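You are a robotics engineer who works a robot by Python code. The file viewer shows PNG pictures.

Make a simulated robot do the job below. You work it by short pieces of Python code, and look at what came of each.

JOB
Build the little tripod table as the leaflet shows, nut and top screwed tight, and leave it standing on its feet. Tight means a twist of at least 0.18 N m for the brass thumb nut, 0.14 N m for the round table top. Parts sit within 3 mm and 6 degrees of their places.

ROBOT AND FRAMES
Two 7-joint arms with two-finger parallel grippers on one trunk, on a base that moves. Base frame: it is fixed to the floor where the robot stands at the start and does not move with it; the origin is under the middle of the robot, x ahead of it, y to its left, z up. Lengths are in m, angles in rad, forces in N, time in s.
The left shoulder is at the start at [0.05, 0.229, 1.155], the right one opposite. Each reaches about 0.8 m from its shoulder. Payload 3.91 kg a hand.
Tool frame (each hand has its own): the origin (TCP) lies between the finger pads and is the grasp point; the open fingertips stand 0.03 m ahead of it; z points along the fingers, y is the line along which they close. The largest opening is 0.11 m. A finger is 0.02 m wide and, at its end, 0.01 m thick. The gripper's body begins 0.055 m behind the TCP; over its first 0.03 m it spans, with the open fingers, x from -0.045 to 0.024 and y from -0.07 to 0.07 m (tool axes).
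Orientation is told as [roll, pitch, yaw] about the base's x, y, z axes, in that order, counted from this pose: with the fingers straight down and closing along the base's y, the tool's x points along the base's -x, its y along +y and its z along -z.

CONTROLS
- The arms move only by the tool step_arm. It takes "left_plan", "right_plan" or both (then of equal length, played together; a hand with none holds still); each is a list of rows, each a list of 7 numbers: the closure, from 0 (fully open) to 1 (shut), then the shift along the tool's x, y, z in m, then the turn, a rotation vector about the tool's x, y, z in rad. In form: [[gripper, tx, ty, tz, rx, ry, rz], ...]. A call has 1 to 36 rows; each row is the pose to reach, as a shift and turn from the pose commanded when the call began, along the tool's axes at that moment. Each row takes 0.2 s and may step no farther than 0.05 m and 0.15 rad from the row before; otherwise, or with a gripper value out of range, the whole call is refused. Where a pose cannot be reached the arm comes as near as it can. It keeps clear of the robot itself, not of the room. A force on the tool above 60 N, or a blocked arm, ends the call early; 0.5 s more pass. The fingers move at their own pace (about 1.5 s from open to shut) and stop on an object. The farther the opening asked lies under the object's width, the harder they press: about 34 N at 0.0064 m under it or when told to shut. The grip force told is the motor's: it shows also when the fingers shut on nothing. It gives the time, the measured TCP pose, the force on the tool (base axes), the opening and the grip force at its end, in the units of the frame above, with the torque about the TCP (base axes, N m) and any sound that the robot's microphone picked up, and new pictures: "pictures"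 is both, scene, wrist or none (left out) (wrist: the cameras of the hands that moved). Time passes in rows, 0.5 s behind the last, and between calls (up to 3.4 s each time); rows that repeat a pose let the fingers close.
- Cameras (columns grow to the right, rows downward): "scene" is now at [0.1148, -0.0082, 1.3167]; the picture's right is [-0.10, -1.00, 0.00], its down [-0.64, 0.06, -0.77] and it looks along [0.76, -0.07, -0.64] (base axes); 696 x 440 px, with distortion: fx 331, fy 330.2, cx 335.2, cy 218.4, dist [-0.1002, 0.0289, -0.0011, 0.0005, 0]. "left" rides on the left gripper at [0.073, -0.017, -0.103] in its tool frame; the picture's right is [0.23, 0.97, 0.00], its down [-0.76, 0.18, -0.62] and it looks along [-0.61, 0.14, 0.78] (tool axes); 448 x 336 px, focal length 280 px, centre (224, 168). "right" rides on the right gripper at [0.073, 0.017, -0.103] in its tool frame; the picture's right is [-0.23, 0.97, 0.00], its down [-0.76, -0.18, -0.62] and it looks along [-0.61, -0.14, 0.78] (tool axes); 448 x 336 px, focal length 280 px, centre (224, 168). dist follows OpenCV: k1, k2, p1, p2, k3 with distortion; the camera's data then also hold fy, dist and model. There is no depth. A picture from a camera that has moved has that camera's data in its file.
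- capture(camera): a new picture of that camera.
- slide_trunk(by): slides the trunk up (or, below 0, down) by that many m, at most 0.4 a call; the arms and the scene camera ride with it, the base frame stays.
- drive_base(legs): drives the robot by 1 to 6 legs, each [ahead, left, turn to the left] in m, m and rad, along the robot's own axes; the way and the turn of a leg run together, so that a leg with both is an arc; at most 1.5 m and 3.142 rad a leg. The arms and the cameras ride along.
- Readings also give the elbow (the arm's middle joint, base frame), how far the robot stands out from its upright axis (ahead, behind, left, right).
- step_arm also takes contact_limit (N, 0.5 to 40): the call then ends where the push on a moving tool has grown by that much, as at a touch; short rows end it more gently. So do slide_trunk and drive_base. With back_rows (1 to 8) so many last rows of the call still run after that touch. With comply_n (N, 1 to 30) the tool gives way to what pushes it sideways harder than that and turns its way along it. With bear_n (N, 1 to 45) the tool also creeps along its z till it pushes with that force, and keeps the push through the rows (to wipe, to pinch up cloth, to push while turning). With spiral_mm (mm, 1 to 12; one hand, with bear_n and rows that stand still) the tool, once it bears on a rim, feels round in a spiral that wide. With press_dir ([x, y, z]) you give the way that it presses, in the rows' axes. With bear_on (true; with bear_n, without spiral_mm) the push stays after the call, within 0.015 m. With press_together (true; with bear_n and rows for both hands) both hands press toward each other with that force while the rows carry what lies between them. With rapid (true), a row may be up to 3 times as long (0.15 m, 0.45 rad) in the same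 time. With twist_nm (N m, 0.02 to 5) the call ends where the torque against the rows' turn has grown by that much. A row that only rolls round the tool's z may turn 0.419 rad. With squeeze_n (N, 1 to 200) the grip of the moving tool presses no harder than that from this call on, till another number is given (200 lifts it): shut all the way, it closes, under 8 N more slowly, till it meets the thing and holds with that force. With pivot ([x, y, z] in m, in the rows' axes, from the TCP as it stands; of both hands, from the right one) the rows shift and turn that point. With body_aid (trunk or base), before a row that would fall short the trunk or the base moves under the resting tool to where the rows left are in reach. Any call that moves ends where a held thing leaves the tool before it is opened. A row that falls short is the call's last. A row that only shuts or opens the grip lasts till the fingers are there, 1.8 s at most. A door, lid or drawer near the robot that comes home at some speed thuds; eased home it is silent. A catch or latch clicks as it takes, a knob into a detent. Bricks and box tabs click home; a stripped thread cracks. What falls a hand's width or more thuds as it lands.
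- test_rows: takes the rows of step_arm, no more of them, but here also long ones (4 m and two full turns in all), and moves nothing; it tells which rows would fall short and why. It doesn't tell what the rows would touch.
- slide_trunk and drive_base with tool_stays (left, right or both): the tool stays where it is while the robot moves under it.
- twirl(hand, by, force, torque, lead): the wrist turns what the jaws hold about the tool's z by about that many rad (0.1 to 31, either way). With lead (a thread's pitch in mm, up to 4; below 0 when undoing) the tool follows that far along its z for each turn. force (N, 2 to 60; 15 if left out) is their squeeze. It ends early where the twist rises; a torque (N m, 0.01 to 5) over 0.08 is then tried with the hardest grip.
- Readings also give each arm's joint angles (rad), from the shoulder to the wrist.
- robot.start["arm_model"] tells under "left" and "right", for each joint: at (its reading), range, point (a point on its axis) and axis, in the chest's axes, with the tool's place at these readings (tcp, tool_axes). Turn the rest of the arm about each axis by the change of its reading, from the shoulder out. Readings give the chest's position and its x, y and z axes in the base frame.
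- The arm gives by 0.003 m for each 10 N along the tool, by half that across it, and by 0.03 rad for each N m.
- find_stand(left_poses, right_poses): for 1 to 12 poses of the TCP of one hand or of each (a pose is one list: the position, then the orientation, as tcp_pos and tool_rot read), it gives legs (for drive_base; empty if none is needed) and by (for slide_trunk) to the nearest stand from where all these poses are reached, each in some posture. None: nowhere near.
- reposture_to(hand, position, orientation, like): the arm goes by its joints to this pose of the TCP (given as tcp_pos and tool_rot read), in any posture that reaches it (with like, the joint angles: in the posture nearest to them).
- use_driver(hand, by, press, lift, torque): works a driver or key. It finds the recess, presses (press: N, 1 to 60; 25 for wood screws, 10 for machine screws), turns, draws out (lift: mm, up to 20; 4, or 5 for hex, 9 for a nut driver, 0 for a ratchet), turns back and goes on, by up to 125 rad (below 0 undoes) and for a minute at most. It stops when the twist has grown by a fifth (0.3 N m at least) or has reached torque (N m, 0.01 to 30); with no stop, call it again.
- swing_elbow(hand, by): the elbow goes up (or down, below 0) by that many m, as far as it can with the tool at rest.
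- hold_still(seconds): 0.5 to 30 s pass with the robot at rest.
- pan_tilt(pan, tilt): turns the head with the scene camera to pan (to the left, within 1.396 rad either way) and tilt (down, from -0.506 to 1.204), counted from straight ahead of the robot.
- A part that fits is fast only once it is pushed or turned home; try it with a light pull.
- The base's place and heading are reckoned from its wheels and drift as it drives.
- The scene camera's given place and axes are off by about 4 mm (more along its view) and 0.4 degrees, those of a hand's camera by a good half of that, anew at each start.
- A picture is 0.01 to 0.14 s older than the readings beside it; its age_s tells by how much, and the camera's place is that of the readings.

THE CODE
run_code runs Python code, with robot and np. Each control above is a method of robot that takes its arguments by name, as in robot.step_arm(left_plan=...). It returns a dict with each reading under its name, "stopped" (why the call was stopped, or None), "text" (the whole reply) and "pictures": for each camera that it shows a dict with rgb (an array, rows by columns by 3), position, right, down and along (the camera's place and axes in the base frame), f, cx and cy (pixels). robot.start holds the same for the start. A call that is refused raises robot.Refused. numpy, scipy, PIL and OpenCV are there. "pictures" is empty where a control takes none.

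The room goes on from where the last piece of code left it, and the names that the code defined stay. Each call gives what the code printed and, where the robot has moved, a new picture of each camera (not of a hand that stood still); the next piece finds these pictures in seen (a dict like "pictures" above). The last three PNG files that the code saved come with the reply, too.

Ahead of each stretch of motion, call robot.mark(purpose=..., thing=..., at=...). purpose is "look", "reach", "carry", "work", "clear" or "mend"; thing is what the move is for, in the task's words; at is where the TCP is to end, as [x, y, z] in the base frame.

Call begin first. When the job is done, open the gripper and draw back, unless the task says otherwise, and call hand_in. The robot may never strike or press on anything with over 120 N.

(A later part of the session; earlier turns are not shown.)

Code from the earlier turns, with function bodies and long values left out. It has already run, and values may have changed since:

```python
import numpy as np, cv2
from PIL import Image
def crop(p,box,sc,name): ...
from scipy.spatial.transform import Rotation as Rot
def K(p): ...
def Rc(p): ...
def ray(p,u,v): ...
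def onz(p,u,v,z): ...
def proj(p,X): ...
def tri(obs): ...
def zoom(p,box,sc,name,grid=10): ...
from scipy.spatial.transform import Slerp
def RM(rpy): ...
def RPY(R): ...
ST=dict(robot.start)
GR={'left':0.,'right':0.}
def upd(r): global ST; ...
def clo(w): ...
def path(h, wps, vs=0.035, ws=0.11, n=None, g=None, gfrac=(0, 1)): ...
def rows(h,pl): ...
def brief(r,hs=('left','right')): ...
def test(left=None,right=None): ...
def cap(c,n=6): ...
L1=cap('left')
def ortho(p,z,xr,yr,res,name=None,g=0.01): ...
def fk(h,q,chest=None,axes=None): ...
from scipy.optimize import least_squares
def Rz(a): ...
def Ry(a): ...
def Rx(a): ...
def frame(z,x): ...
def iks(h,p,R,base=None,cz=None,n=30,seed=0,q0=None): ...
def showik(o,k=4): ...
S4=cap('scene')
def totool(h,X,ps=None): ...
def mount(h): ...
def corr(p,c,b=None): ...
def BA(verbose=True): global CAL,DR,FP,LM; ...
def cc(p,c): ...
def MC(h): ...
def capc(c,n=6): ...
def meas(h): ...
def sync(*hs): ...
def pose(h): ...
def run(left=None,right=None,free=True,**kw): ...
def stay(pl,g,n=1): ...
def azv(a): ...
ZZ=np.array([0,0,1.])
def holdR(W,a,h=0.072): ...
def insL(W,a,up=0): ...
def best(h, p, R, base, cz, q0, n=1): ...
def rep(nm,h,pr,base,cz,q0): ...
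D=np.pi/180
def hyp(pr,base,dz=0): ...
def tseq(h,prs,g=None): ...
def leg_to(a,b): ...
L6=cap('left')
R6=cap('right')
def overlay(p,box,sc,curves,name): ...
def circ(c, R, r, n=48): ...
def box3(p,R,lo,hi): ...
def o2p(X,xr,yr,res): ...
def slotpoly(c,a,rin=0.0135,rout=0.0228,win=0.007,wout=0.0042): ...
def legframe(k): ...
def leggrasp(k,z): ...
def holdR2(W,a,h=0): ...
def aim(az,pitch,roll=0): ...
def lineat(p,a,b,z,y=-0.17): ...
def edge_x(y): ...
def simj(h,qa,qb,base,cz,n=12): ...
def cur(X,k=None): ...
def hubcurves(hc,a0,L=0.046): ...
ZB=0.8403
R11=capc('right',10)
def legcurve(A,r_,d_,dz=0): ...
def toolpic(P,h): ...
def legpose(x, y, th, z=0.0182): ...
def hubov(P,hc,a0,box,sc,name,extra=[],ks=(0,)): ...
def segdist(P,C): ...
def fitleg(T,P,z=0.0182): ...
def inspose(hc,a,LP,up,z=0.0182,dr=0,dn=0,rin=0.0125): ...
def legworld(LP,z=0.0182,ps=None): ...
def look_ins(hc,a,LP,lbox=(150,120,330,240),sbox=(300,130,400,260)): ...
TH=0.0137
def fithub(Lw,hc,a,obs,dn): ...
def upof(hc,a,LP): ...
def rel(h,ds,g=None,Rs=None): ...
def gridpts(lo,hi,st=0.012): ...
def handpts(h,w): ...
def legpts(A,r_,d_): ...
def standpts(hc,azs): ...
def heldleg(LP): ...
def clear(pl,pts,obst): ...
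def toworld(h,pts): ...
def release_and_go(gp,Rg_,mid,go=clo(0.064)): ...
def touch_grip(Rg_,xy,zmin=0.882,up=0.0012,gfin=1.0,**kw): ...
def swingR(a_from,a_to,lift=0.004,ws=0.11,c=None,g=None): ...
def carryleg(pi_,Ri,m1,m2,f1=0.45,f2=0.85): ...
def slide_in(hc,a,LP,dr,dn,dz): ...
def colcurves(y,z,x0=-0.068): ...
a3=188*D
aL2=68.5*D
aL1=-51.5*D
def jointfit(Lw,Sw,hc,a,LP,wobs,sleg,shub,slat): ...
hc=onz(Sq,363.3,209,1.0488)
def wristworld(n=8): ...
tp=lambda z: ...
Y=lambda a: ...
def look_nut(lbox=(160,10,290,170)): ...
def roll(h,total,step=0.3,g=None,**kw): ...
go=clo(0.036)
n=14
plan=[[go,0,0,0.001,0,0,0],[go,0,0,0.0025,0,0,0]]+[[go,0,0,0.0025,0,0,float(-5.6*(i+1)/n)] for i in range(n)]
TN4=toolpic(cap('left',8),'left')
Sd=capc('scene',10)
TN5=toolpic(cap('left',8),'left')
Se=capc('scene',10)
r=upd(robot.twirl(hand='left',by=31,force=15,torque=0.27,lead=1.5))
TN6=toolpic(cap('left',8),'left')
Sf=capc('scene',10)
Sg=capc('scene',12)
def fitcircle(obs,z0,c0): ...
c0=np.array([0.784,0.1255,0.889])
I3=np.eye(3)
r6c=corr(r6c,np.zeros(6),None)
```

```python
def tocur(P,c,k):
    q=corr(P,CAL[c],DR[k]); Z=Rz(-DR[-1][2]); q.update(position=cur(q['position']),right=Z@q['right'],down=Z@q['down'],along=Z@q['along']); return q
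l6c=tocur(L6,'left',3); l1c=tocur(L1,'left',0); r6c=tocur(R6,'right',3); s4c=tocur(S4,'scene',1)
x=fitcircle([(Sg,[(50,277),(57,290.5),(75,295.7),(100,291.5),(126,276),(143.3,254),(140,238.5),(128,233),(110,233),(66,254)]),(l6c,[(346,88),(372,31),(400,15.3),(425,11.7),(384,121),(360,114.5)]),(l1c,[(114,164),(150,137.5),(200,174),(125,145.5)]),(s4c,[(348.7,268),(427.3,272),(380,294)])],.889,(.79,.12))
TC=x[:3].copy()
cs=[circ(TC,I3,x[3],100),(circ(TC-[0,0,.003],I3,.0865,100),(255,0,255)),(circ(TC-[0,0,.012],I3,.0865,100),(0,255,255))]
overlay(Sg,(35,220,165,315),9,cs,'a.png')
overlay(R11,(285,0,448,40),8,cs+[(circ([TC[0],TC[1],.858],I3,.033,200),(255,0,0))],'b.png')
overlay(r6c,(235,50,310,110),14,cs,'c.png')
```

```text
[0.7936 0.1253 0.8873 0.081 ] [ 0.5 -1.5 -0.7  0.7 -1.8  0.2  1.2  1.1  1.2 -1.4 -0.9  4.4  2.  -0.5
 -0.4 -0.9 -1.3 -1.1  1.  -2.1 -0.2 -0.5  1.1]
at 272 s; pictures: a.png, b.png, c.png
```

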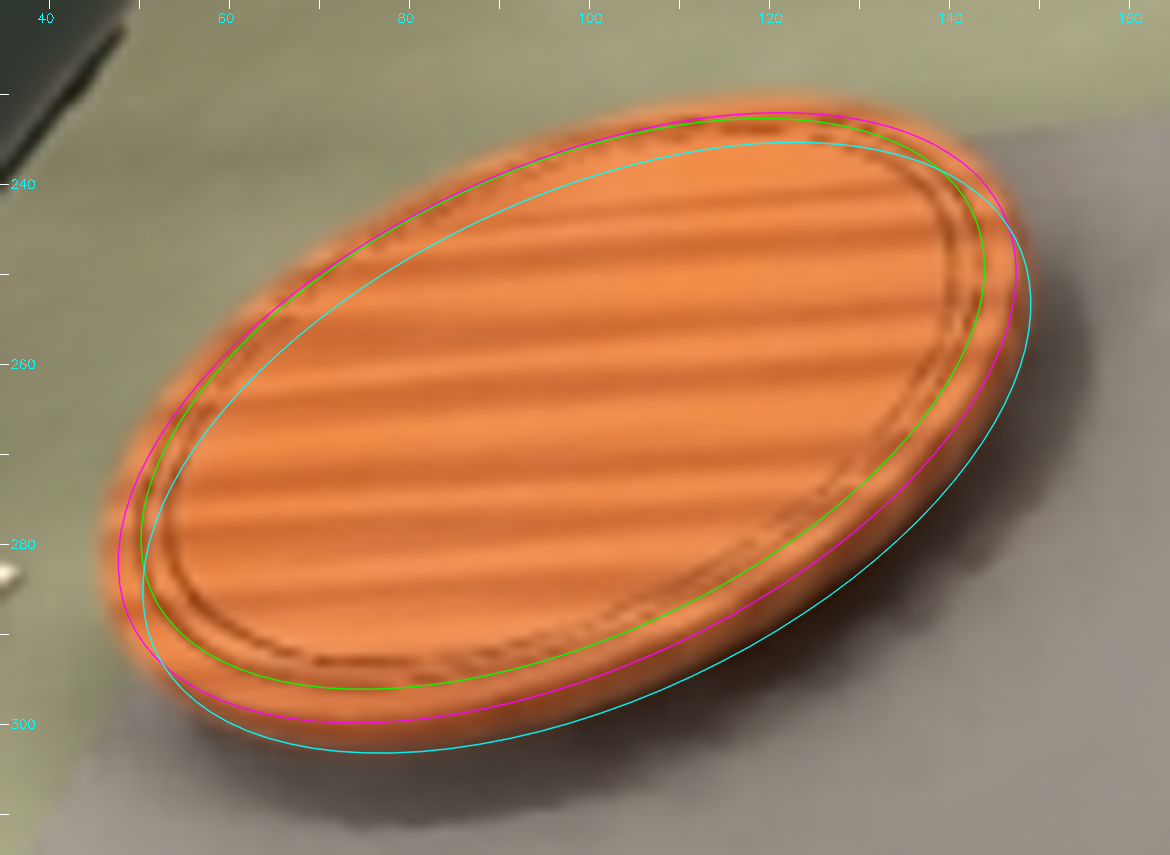

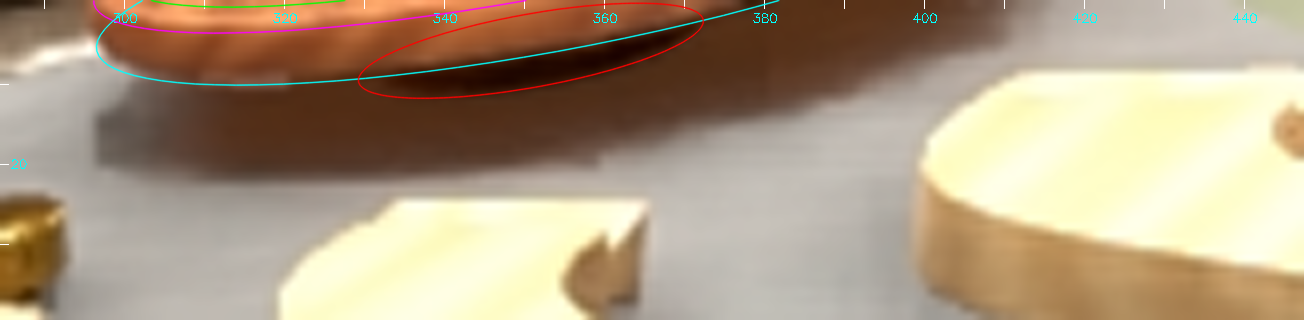

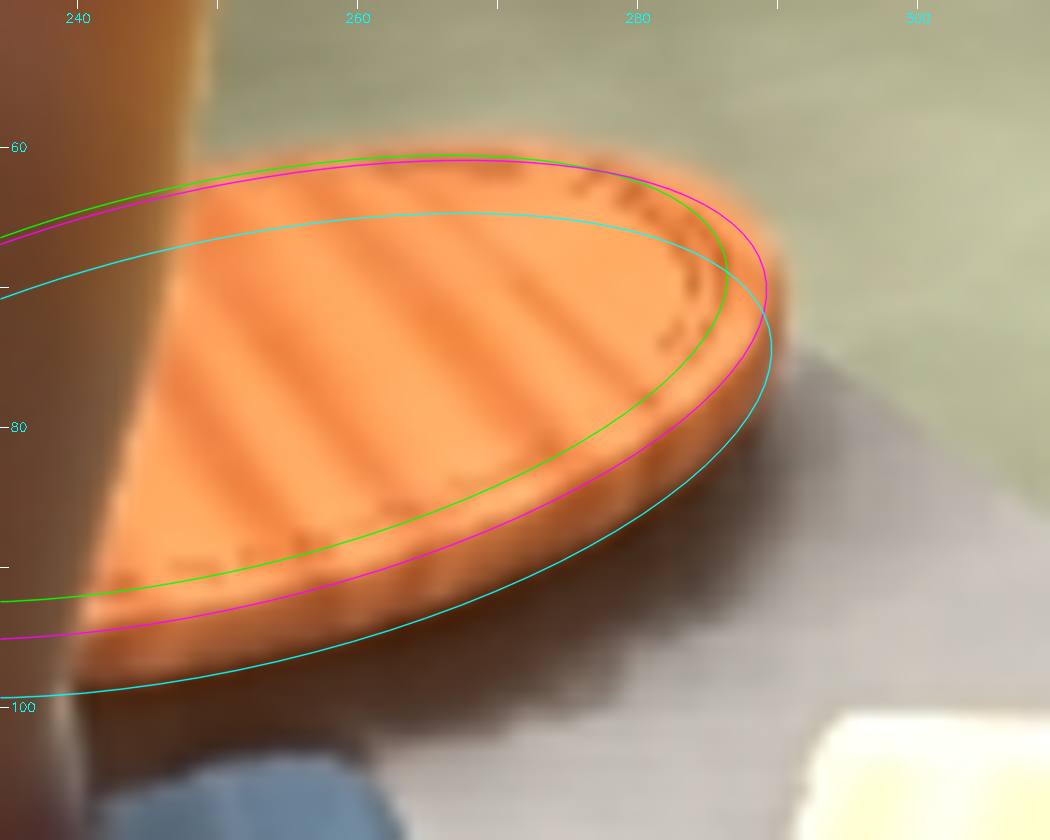

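```python
TC=np.array([0.7936,0.1253,0.888]); RT_=0.090
def edgeR(az,tilt):
    z=np.cos(tilt)*azv(az)-np.sin(tilt)*ZZ; return frame(z,azv(az+np.pi/2))
def pickpose(az,tilt,w,depth,tipz=0.860):
    R=edgeR(az,tilt); tip=np.array([TC[0],TC[1],0])-azv(az)*(RT_-depth); tip[2]=tipz+0.011*np.cos(tilt)
    return tip-R@[0,-w/2,0.03],R
W2=np.array([0.655,-0.355]); ZF=ZB+0.288
def tablepose(az,z=ZF+0.0245): R=edgeR(az,0); return np.array([W2[0],W2[1],z])-azv(az)*0.091,R
b=ST['robot x, y, heading']; print(ST['left_joint angles'])
for az in(0,-15):
    pp=pickpose(az*D,12.5*D,.07,.029); print('pick',az,pp[0].round(4)); showik(iks('left',*pp,n=25),7)
for az in(-40,-90,-130):
    print('table',az); showik(iks('left',*tablepose(az*D),n=20),5)
```

```text
[1.726, 0.126, -1.374, 1.307, -1.482, 1.812, -1.936]
pick 0 [0.7109 0.1253 0.9114]
   m 0.35 [-0.58  1.31 -0.08  2.16 -0.62 -0.92  0.33] el [0.35 0.34 1.08] wr [0.53 0.13 0.95]
   m 0.35 [ 0.36  1.53 -1.14  2.16 -0.63 -1.06  0.57] el [0.4  0.33 1.13] wr [0.53 0.13 0.95]
   m 0.35 [-0.54  0.87  0.15  2.16 -0.46 -0.68 -0.22] el [0.28 0.3  0.98] wr [0.53 0.13 0.95]
   m 0.35 [-0.51  0.73  0.21  2.16 -0.35 -0.62 -0.45] el [0.26 0.27 0.95] wr [0.53 0.13 0.95]
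   m 0.35 [-0.46  0.58  0.27  2.16 -0.2  -0.57 -0.73] el [0.25 0.24 0.92] wr [0.53 0.13 0.95]
   m 0.35 [-0.43  0.49  0.3   2.16 -0.1  -0.56 -0.89] el [0.24 0.22 0.9 ] wr [0.53 0.13 0.95]
   m 0.35 [-0.42  0.45  0.32  2.16 -0.05 -0.56 -0.98] el [0.24 0.21 0.9 ] wr [0.53 0.13 0.95]
pick -15 [0.7137 0.1467 0.9114]
   m 0.47 [-0.38  1.76 -0.56  2.04 -1.02 -0.88  1.06] el [0.41 0.33 1.19] wr [0.53 0.19 0.95]
   m 0.47 [ 0.73  1.66 -1.55  2.04 -1.03 -0.73  0.93] el [0.38 0.34 1.16] wr [0.53 0.19 0.95]
   m 0.47 [ 0.09  1.68 -0.96  2.04 -1.03 -0.79  0.98] el [0.39 0.34 1.18] wr [0.53 0.19 0.95]
   m 0.47 [-0.28  0.24  0.64  2.04  1.03 -0.7  -2.19] el [0.25 0.14 0.87] wr [0.53 0.19 0.95]
   m 0.47 [-0.53  0.61  0.46  2.04  0.8  -0.34 -1.64] el [0.24 0.25 0.93] wr [0.53 0.19 0.95]
   m 0.47 [-0.63  0.79  0.4   2.04  0.31 -0.22 -1.  ] el [0.25 0.29 0.97] wr [0.53 0.19 0.95]
   m 0.47 [ 0.05  1.69 -0.93  2.04  2.12  0.79 -2.15] el [0.39 0.34 1.18] wr [0.53 0.19 0.95]
table -40
   m 0.14 [ 2.12  0.36 -2.05  2.38  0.13 -1.46  0.54] el [0.56 0.05 1.3 ] wr [ 0.44 -0.17  1.15]
   m 0.14 [ 1.21  0.45 -1.28  2.38 -0.1  -1.47 -0.32] el [0.58 0.07 1.06] wr [ 0.44 -0.17  1.15]
   m 0.14 [ 1.03  0.38 -1.13  2.38 -0.15 -1.45 -0.5 ] el [0.56 0.06 1.01] wr [ 0.44 -0.17  1.15]
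   m 0.14 [ 0.77  0.23 -0.92  2.38 -0.21 -1.39 -0.81] el [0.52 0.03 0.95] wr [ 0.44 -0.17  1.15]
   m 0.14 [ 0.75  0.21 -0.9   2.38 -0.22 -1.39 -0.83] el [0.51 0.03 0.94] wr [ 0.44 -0.17  1.15]
table -90
   m 0.60 [ 0.95  0.75 -0.77  1.91 -1.19  0.57  0.93] el [0.54 0.18 1.03] wr [ 0.66 -0.07  1.15]
   m 0.60 [ 0.95  0.75 -0.77  1.91 -1.19  0.56  0.93] el [0.54 0.18 1.03] wr [ 0.66 -0.07  1.15]
   m 0.60 [ 1.15  0.86 -1.06  1.91 -0.88  0.4   0.73] el [0.55 0.2  1.08] wr [ 0.66 -0.07  1.15]
   m 0.60 [ 1.25  0.89 -1.18  1.91 -0.7   0.35  0.59] el [0.55 0.2  1.1 ] wr [ 0.65 -0.07  1.15]
   m 0.60 [ 1.36  0.91 -1.32  1.91 -0.48  0.31  0.4 ] el [0.55 0.21 1.12] wr [ 0.65 -0.07  1.15]
table -130
   m 0.47 [ 1.55  0.38 -1.54  0.81 -0.03  1.53  0.01] el [0.6  0.05 1.15] wr [ 0.84 -0.14  1.15]
   m 0.47 [ 1.64  0.37 -1.76  0.81  0.16  1.54 -0.07] el [0.6  0.05 1.17] wr [ 0.84 -0.14  1.15]
   m 0.41 [ 1.34  0.31 -0.96  0.81 -0.54  1.59  0.22] el [0.59 0.03 1.1 ] wr [ 0.84 -0.14  1.15]
   m 0.37 [ 1.28  0.26 -0.76  0.81 -0.71  1.64  0.28] el [0.59 0.02 1.08] wr [ 0.84 -0.14  1.15]
   m 0.37 [ 1.28  0.26 -0.75  0.81 -0.72  1.64  0.28] el [0.59 0.02 1.08] wr [ 0.84 -0.14  1.15]
at 272 s; pictures: none, as the robot has not moved
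```

```python
AZP=-10*D; pk,Rk=pickpose(AZP,12.5*D,.07,.029); prek=pk-azv(AZP)*0.055+[0,0,0.012]
p,R=pose('left'); g=clo(0.07); up=p+[0,0,0.075]
print('direct'); tseq('left',[(up,R),(np.array([0.6,-0.1,1.12]),Slerp([0,1],Rot.from_matrix([R,Rk]))(0.3).as_matrix()),(prek+[0,0,.06],Rk),(prek,Rk),(pk,Rk)],g)
print('via yaw'); tseq('left',[(up,R),(np.array([0.6,-0.2,1.17]),Y(50)),(np.array([0.6,-0.08,1.12]),Y(130)),(np.array([0.62,0.03,1.05]),edgeR(-70*D,50*D)),(prek+[0,0,.05],edgeR(-20*D,20*D)),(prek,Rk),(pk,Rk)],g)
m,qk,e=best('left',prek+[0,0,.05],Rk,b,1.157,np.array([0.6,1.55,-1.4,2.1,-0.85,-0.9,0.8])); print(m,qk.round(2),e)
m,qu,e=best('left',up,R,b,1.157,np.array(ST['left_joint angles']))
ob=standpts(hc,[aL1,aL2,a3]); 
def jpath(h,qa,qb,n=14): return [(0,*fk(h,np.array(qa)*(1-u)+np.array(qb)*u)[:2]) for u in np.linspace(0,1,n)]
jp=jpath('left',qu,qk); print([tuple(map(float,p_.round(2))) for g_,p_,R_ in jp]); print(clear(jp,handpts('left',.07),ob))
# turn-over
def flipR(az,roll): return frame(azv(az),ZZ)@Rz(roll)
zr=pose('right')[0][2]
fw=[([0.63,-0.33,0.96],flipR(10*D,0)),([0.645,-0.345,1.04],flipR(40*D,0.3)),([0.65,-0.35,1.11],flipR(55*D,1.3)),([0.655,-0.355,1.14],flipR(55*D,2.3)),([0.655,-0.355,1.10],flipR(50*D,np.pi))]
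tseq('right',[(np.array(a),b_) for a,b_ in fw]+[(np.array([0.655,-0.355,1.06]),flipR(a*D,np.pi)) for a in(50,80,105,60,30)]);
```

```text
direct
left hand would fall short: row 3, 4, 5 (row 3: joint 4 at its end (1 is at the shoulder); short by 0.192 m and 0.873 rad; another posture of the arm reaches the last pose; with body_aid the robot looks for a place from which the rows are in reach)
via yaw
left hand would fall short: row 4, 5, 6, 7 (row 4: joint 4, 7 at its end (1 is at the shoulder); short by 0.04 m and 1.501 rad; another posture of the arm reaches the last pose; with body_aid the robot looks for a place from which the rows are in reach)
0.1689877887459219 [ 0.36  1.93 -1.25  2.34 -0.89 -0.91  0.92] [0.35249235 0.33259381 1.24346816]
[(0.63, -0.32, 1.17), (0.64, -0.32, 1.13), (0.66, -0.31, 1.09), (0.68, -0.3, 1.06), (0.69, -0.28, 1.03), (0.71, -0.25, 1.0), (0.72, -0.21, 0.98), (0.73, -0.16, 0.95), (0.73, -0.11, 0.94), (0.73, -0.05, 0.93), (0.72, 0.01, 0.92), (0.7, 0.07, 0.93), (0.68, 0.11, 0.95), (0.66, 0.15, 0.97)]
[46, 20, 1, 1, 0, 20, 50, 89, 138, 189, 234, 264, 296, 325]
every row is in reach
at 272 s; pictures: scene
```

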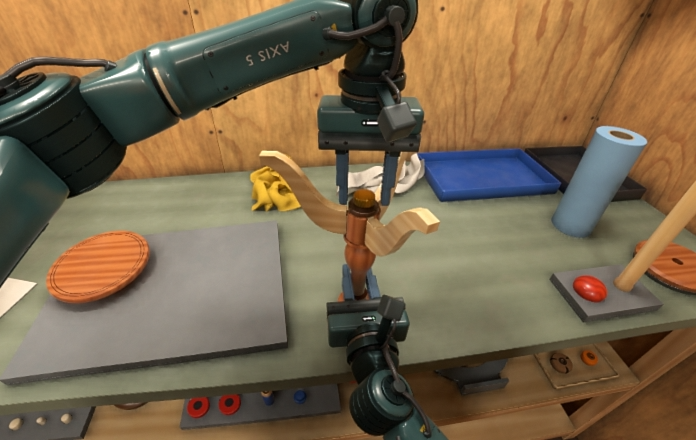

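```python
p,R=pose('left'); pm=np.array([0.61,-0.16,1.17]); Rm=Y(25)
m,qm,e=best('left',pm,Rm,b,1.157,qu); print(qm.round(2))
jp=jpath('left',qm,qk,7); print([tuple(map(float,p_.round(2))) for g_,p_,R_ in jp])
wps=[(p+[0,0,0.06],R),(pm,Rm)]
for i,(g_,p_,R_) in enumerate(jp[1:-1]): wps.append((np.array([min(p_[0],0.70),p_[1],max(p_[2],1.02+0.02*(4-i))]),R_))
wps+=[(prek+[0,0,.045],Rk),(prek,Rk)]
g0=GR['left']; GR['left']=clo(0.043)
pl=path('left',wps,vs=0.036,ws=0.118); GR['left']=g0
pl=[(clo(0.043) if i<6 else clo(0.07),p_,R_) for i,(g_,p_,R_) in enumerate(pl)]
print(len(pl),clear(pl,handpts('left',.06),ob)); hp=handpts('left',.07); print([round(float((p_+hp@R_.T)[:,2].min()),3) for g_,p_,R_ in pl])
if len(pl)<=36: tr=test(left=pl)
```

```text
[ 2.25  0.6  -1.8   1.71 -1.    1.67 -1.32]
[(0.61, -0.16, 1.17), (0.62, -0.19, 1.09), (0.64, -0.18, 1.04), (0.67, -0.14, 1.0), (0.69, -0.05, 0.97), (0.69, 0.06, 0.95), (0.66, 0.15, 0.97)]
44 [11, 17, 25, 34, 43, 29, 21, 29, 32, 25, 31, 23, 18, 6, 2, 1, 3, 3, 13, 19, 24, 36, 39, 38, 39, 41, 45, 57, 75, 93, 111, 134, 162, 191, 221, 248, 273, 294, 313, 326, 331, 335, 337, 338]
[1.066, 1.074, 1.086, 1.103, 1.124, 1.126, 1.128, 1.131, 1.134, 1.137, 1.139, 1.123, 1.106, 1.091, 1.076, 1.063, 1.062, 1.06, 1.06, 1.054, 1.048, 1.042, 1.036, 1.03, 1.024, 1.018, 1.012, 1.005, 0.999, 0.993, 0.989, 0.984, 0.979, 0.974, 0.969, 0.958, 0.944, 0.933, 0.923, 0.912, 0.894, 0.882, 0.874, 0.872]
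at 272 s; pictures: none, as the robot has not moved
```

```python
p,R=pose('left'); pm=np.array([0.63,0.03,1.17]); Rm=Y(40)
m,qm,e=best('left',pm,Rm,b,1.157,qu); print(qm.round(2))
tgtk=prek+[0,0,0.07]
m,qk,e=best('left',tgtk,Rk,b,1.157,np.array([0.6,1.55,-1.4,2.1,-0.85,-0.9,0.8])); print(m,qk.round(2))
jp=jpath('left',qm,qk,12); print([tuple(map(float,p_.round(2))) for g_,p_,R_ in jp]); print(clear(jp,hp,ob)); print([round(float((p_+hp@R_.T)[:,2].min()),3) for g_,p_,R_ in jp])
LEAF=np.vstack([np.linspace(a,b_,25) for a,b_ in[([.622,.345,.84],[.769,.285,1.105]),([.769,.285,1.105],[.81,.27,.84]),([.769,.285,1.105],[.93,.68,1.105]),([.622,.345,.84],[.79,.74,.84]),([.70,.32,.98],[.86,.71,.98])]])
print('leaflet',clear(jp,hp,LEAF))
g0=GR['left']; GR['left']=clo(0.043)
pl=path('left',[(p+[0,0,0.07],R),([0.60,-0.2,1.18],Y(5)),(pm,Rm)],vs=0.034); GR['left']=g0
pl=[(clo(0.043) if i<4 else clo(0.07),p_,R_) for i,(g_,p_,R_) in enumerate(pl)]
print(len(pl),clear(pl,hp,ob),clear(pl,hp,LEAF)); tr=test(left=pl)
```

```text
[ 2.31  1.13 -1.81  1.86 -1.14  1.9  -1.38]
0.13305332794619096 [ 0.46  1.98 -1.29  2.38 -0.85 -0.85  0.89]
[(0.63, 0.03, 1.17), (0.64, 0.0, 1.12), (0.64, -0.02, 1.09), (0.65, -0.04, 1.06), (0.65, -0.05, 1.04), (0.66, -0.04, 1.02), (0.67, -0.03, 1.01), (0.68, -0.0, 1.0), (0.68, 0.03, 0.99), (0.68, 0.07, 0.98), (0.67, 0.11, 0.98), (0.66, 0.15, 0.99)]
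[188, 157, 144, 146, 148, 140, 147, 174, 208, 251, 287, 321]
[1.139, 1.085, 1.048, 1.026, 1.004, 0.981, 0.962, 0.946, 0.935, 0.93, 0.932, 0.941]
leaflet [257, 256, 250, 214, 183, 171, 170, 145, 117, 104, 99, 114]
14 [11, 23, 40, 30, 36, 52, 44, 44, 62, 93, 127, 159, 179, 186] [565, 567, 572, 547, 513, 477, 442, 405, 369, 336, 304, 278, 264, 259]
every row is in reach
at 272 s; pictures: scene
```

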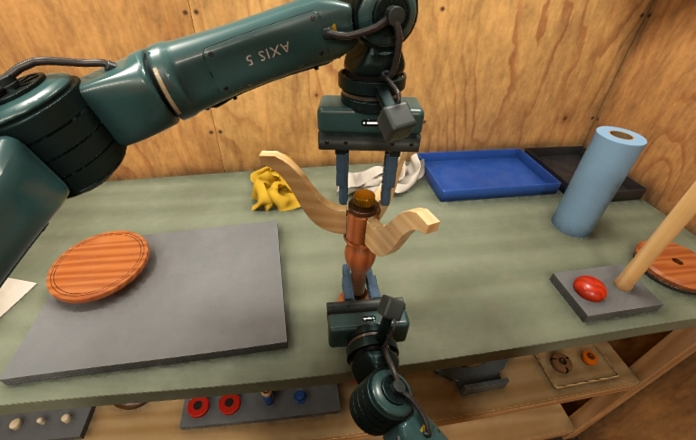

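```python
robot.mark(purpose='clear',thing='brass thumb nut',at=list(map(float,pm)))
r=run(left=pl)
pR,RR=pose('right'); ASM=(np.vstack([standpts(hc,[aL1,aL2,a3])])-pR)@RR
fw=[([0.63,-0.33,0.96],flipR(10*D,0)),([0.645,-0.345,1.05],flipR(38*D,0.35)),([0.65,-0.35,1.12],flipR(50*D,1.3)),([0.655,-0.355,1.14],flipR(52*D,2.3)),([0.655,-0.355,1.105],flipR(50*D,np.pi))]
pr=path('right',fw,vs=0.025,ws=0.118); print(len(pr),[round(float((p_+ASM@R_.T)[:,2].min()),3) for g_,p_,R_ in pr])
print(clear(pr,ASM,toworld('left',hp))); tr=test(right=pr)
```

```text
err left [-0.2  0.8 -1.2] [-0.001 -0.006 -0.005]
t 274.8 stopped: None
  left [0.6298, 0.0308, 1.1688] [-0.005, -0.004, 0.693] F [0.1, -0.4, -0.4] T [0.0, -0.02, 0.0] w 0.07 gf 0.0 q [2.175, 1.14, -1.63, 1.855, -1.175, 1.955, -1.36]
  > left joints allow a turn about the tool's z of: [1.571, -4.363]
33 [0.86, 0.865, 0.873, 0.885, 0.899, 0.917, 0.936, 0.955, 0.976, 0.996, 1.006, 1.017, 1.029, 1.042, 1.056, 1.071, 1.078, 1.05, 1.022, 0.996, 0.972, 0.951, 0.935, 0.92, 0.903, 0.891, 0.883, 0.88, 0.88, 0.882, 0.884, 0.884, 0.884]
[186, 184, 183, 181, 172, 165, 172, 187, 207, 229, 260, 291, 302, 297, 291, 282, 275, 272, 269, 267, 266, 266, 265, 266, 269, 272, 277, 280, 284, 287, 289, 291, 291]
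every row is in reach
at 275 s; pictures: scene, left
```

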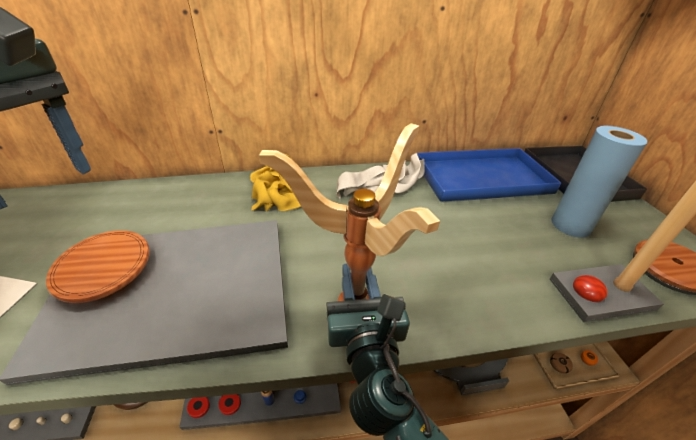

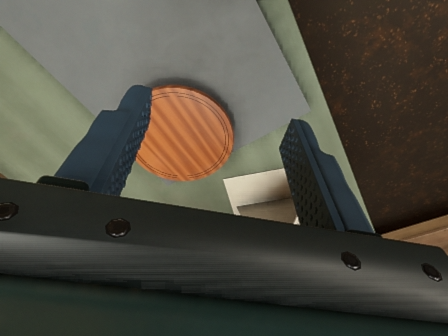

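```python
Ltop=capc('left',8); TRa=toolpic(cap('right'),'right')
robot.mark(purpose='carry',thing='tripod base',at=[0.655,-0.355,1.06])
r=run(right=pr); print(r['right_elbow'])
Sh=capc('scene',12); p,R=pose('right')
def asmcurves(p,R):
    cs=[circ(p+R@[h,0,0.001],R[:,[1,2,0]],r_) for h,r_ in[(-.068,.033),(-.068,.006),(.1405,.0228),(.148,.02),(.1525,.014),(.1625,.014)]]
    for a in(aL1,aL2,a3):
        for k in(-1,1): cs.append((p+((legcurve(hc+azv(a)*.0125,azv(a),ZZ,k*TH/2)-pR)@RR)@R.T,(255,0,255)))
    return cs
overlay(Sh,(270,100,480,340),5,asmcurves(p,R),'a.png'); zoom(Sh,(270,100,480,340),5,'b.png');
```

```text
err right [-0.2  0.5  0.9] [0.    0.003 0.003]
t 281.9 stopped: None
  right [0.6548, -0.3545, 1.1059] [0.977, -1.568, -0.101] F [0.2, -0.6, -3.2] T [-0.04, 0.04, 0.0] w 0.0243 gf 34.3 q [1.925, 0.764, -2.204, 1.848, 1.246, 0.475, 0.438]
  > right joints allow a turn about the tool's z of: [2.618, -5.411]
[0.3042, -0.6541, 1.2279]
at 282 s; pictures: scene, right, a.png, b.png
```

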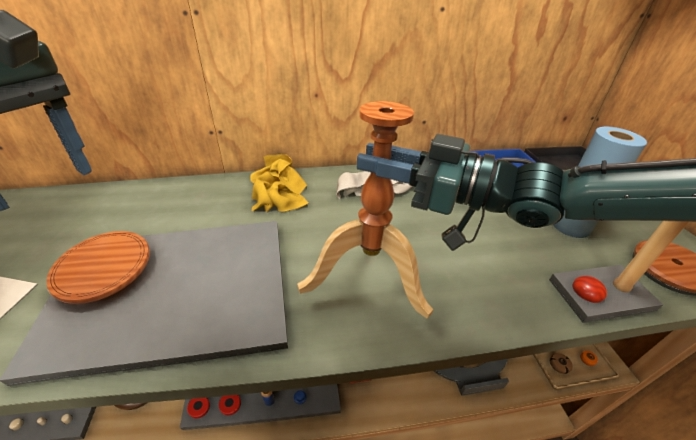

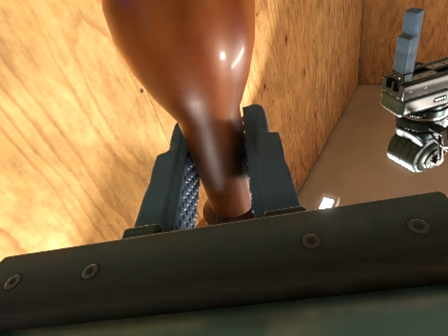

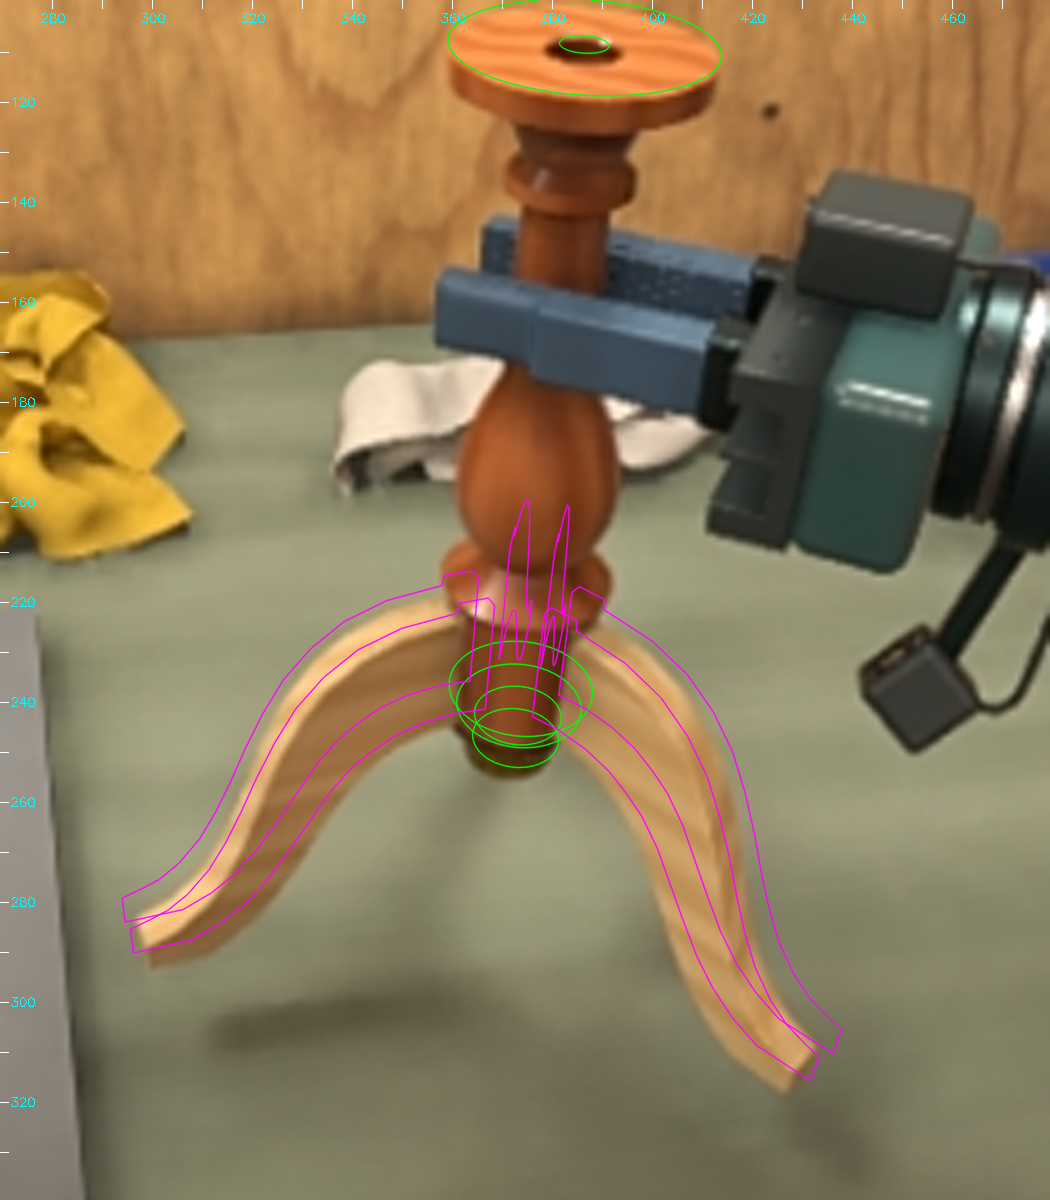

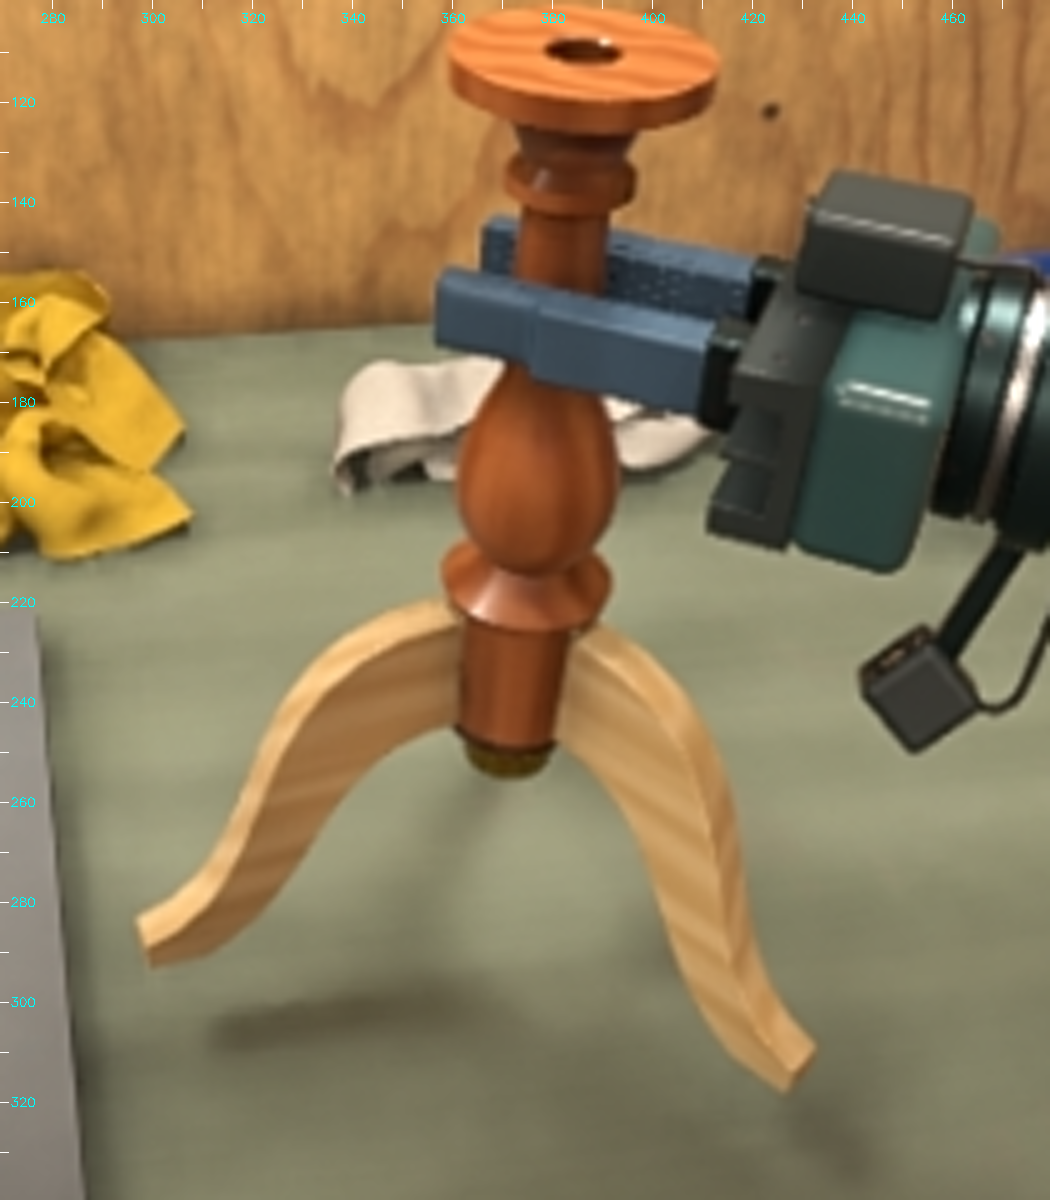

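```python
import inspect
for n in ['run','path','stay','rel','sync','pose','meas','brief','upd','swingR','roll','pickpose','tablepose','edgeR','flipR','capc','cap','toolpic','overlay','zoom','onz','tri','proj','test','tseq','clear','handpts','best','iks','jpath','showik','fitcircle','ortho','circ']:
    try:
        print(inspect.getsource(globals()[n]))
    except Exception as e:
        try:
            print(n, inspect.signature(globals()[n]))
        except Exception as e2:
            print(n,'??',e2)
S=capc('scene','s_now.png')
print(pose('right'),pose('left'))
```

```text
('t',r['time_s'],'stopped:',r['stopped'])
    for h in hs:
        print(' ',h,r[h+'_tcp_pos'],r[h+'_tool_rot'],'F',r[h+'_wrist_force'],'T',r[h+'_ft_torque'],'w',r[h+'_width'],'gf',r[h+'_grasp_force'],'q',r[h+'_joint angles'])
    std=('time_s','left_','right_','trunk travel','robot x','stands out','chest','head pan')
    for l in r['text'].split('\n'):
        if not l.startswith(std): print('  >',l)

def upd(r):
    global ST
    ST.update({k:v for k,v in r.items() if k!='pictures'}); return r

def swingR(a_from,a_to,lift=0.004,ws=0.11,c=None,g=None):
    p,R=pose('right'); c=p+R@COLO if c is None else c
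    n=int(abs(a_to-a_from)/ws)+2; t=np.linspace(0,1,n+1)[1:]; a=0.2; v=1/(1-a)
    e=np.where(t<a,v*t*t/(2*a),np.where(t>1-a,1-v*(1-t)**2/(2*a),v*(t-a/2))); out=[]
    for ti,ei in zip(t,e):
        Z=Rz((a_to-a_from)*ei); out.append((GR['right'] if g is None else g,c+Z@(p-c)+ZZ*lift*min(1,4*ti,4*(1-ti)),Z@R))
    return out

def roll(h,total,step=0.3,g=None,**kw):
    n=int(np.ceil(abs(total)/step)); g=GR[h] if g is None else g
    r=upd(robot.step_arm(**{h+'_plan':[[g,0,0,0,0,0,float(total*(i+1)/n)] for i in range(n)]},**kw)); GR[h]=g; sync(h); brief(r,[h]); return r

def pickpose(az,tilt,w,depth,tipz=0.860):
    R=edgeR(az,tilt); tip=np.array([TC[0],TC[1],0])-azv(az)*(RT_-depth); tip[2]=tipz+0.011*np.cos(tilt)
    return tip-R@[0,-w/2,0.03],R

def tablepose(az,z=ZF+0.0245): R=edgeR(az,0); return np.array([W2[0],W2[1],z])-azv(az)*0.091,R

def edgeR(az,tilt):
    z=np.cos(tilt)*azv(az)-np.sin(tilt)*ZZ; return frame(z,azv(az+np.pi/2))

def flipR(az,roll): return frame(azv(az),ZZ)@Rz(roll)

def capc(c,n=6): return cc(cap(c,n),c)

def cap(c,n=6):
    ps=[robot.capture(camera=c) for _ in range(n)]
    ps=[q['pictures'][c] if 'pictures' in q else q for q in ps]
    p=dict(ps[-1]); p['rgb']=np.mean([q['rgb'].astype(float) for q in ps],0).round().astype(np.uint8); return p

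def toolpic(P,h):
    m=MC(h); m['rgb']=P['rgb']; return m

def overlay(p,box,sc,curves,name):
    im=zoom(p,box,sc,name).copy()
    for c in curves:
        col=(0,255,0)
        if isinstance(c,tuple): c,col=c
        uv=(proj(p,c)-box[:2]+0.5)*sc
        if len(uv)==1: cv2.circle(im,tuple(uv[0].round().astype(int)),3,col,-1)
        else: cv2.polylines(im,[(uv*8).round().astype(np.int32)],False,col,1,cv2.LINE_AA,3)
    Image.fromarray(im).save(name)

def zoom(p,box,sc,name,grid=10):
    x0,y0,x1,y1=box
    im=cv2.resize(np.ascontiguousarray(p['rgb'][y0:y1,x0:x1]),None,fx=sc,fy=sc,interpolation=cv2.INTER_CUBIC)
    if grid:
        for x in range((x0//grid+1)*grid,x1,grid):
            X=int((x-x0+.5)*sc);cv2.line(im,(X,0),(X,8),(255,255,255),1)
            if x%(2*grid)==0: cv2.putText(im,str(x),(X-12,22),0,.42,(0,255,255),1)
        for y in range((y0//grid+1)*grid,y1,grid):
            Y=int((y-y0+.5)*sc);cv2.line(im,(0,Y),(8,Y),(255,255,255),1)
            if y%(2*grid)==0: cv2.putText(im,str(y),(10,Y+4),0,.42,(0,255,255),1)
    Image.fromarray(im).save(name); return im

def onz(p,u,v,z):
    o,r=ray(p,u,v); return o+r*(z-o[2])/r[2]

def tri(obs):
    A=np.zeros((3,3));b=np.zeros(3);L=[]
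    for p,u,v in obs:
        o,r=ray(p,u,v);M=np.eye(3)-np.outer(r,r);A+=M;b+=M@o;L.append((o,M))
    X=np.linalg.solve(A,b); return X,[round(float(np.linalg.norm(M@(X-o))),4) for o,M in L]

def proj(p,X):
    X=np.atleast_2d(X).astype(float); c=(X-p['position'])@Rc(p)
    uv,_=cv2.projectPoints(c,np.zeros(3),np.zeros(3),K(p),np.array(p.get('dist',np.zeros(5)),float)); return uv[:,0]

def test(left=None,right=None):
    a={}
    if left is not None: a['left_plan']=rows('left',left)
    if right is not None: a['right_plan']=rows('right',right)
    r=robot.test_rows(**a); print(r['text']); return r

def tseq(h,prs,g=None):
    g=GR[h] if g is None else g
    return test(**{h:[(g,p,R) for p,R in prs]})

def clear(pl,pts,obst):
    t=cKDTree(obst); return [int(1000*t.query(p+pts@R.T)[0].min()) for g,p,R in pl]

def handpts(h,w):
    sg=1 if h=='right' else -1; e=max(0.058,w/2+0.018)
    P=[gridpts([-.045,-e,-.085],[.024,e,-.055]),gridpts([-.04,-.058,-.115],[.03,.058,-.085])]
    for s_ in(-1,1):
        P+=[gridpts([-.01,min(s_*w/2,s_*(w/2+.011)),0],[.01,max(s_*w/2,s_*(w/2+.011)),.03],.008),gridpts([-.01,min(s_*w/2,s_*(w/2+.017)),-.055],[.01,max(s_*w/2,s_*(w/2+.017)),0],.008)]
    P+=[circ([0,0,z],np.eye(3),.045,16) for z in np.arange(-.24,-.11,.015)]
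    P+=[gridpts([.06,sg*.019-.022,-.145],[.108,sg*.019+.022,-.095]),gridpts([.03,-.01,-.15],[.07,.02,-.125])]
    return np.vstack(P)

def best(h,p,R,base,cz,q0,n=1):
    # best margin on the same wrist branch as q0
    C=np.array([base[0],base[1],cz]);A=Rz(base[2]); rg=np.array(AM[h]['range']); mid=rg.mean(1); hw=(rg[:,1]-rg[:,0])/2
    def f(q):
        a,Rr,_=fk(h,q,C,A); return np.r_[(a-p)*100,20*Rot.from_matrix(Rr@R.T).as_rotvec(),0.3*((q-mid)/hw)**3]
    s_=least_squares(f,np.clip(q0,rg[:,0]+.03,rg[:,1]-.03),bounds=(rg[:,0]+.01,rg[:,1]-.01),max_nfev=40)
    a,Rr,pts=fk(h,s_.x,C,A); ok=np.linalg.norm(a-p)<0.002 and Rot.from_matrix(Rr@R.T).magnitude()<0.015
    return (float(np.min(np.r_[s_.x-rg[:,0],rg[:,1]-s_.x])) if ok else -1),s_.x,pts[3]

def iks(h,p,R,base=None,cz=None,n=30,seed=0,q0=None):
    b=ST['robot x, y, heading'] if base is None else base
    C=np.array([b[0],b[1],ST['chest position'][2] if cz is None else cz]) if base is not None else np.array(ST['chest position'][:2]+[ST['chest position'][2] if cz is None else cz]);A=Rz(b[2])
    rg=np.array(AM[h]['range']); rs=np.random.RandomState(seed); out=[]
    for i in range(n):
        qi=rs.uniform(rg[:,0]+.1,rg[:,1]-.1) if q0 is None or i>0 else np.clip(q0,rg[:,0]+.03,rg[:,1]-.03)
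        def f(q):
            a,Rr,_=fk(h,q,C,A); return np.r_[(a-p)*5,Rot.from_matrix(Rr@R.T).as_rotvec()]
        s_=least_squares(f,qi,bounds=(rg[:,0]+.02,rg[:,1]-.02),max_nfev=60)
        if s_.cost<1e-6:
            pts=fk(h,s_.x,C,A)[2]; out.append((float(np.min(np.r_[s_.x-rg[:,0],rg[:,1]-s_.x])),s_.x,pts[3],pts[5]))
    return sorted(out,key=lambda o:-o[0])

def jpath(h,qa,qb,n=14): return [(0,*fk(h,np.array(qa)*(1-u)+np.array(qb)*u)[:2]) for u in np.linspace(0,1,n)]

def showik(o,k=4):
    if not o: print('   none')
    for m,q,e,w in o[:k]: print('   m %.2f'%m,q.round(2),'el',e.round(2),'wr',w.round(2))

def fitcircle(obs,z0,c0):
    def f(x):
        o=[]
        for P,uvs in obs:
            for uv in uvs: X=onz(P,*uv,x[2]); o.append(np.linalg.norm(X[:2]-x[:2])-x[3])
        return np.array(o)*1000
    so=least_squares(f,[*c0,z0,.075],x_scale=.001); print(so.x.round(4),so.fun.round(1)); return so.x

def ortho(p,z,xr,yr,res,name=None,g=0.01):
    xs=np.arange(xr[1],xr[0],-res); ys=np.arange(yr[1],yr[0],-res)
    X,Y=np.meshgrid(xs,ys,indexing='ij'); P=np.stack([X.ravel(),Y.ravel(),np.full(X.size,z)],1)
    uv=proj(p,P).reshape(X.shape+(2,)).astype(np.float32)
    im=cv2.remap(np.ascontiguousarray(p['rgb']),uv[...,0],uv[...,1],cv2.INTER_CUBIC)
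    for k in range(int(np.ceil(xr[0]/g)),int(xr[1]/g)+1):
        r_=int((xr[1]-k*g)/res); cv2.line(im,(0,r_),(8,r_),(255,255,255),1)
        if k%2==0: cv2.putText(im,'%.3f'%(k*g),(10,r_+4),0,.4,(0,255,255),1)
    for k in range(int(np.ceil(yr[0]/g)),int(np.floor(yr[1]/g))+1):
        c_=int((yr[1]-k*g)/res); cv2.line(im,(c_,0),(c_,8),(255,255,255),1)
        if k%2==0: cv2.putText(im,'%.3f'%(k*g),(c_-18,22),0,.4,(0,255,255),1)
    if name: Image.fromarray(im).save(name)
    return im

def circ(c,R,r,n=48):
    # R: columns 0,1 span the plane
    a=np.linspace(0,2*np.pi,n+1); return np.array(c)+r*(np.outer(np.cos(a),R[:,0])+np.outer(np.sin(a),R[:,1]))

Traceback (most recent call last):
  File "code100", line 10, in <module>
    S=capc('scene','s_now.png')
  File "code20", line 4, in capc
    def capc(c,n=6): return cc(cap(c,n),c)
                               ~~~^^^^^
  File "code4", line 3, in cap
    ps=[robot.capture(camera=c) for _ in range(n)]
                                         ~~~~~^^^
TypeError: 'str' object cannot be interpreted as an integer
at 282 s; pictures: none, as the robot has not moved
```

```python
S=capc('scene'); zoom(S,np.array([0,0,696,440]),2,'s_now.png',grid=20)
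Lw=capc('left'); zoom(Lw,np.array([0,0,448,336]),2,'l_now.png',grid=20)
Rw=capc('right'); zoom(Rw,np.array([0,0,448,336]),2,'r_now.png',grid=20)
print(pose('right'),pose('left'))
```

```text
(array([ 0.65494, -0.35485,  1.10527]), array([[-8.34523818e-04, -7.66686950e-01,  6.42020579e-01],
       [ 8.55590137e-05,  6.42020745e-01,  7.66687260e-01],
       [-9.99999648e-01,  6.94749427e-04, -4.70184624e-04]])) (array([0.62994, 0.03024, 1.16964]), array([[-7.67033908e-01, -6.41603804e-01,  1.88216129e-03],
       [-6.41605448e-01,  7.67034746e-01, -3.84004847e-04],
       [-1.19730414e-03, -1.50214968e-03, -9.99998155e-01]]))
at 282 s; pictures: s_now.png, l_now.png, r_now.png
```

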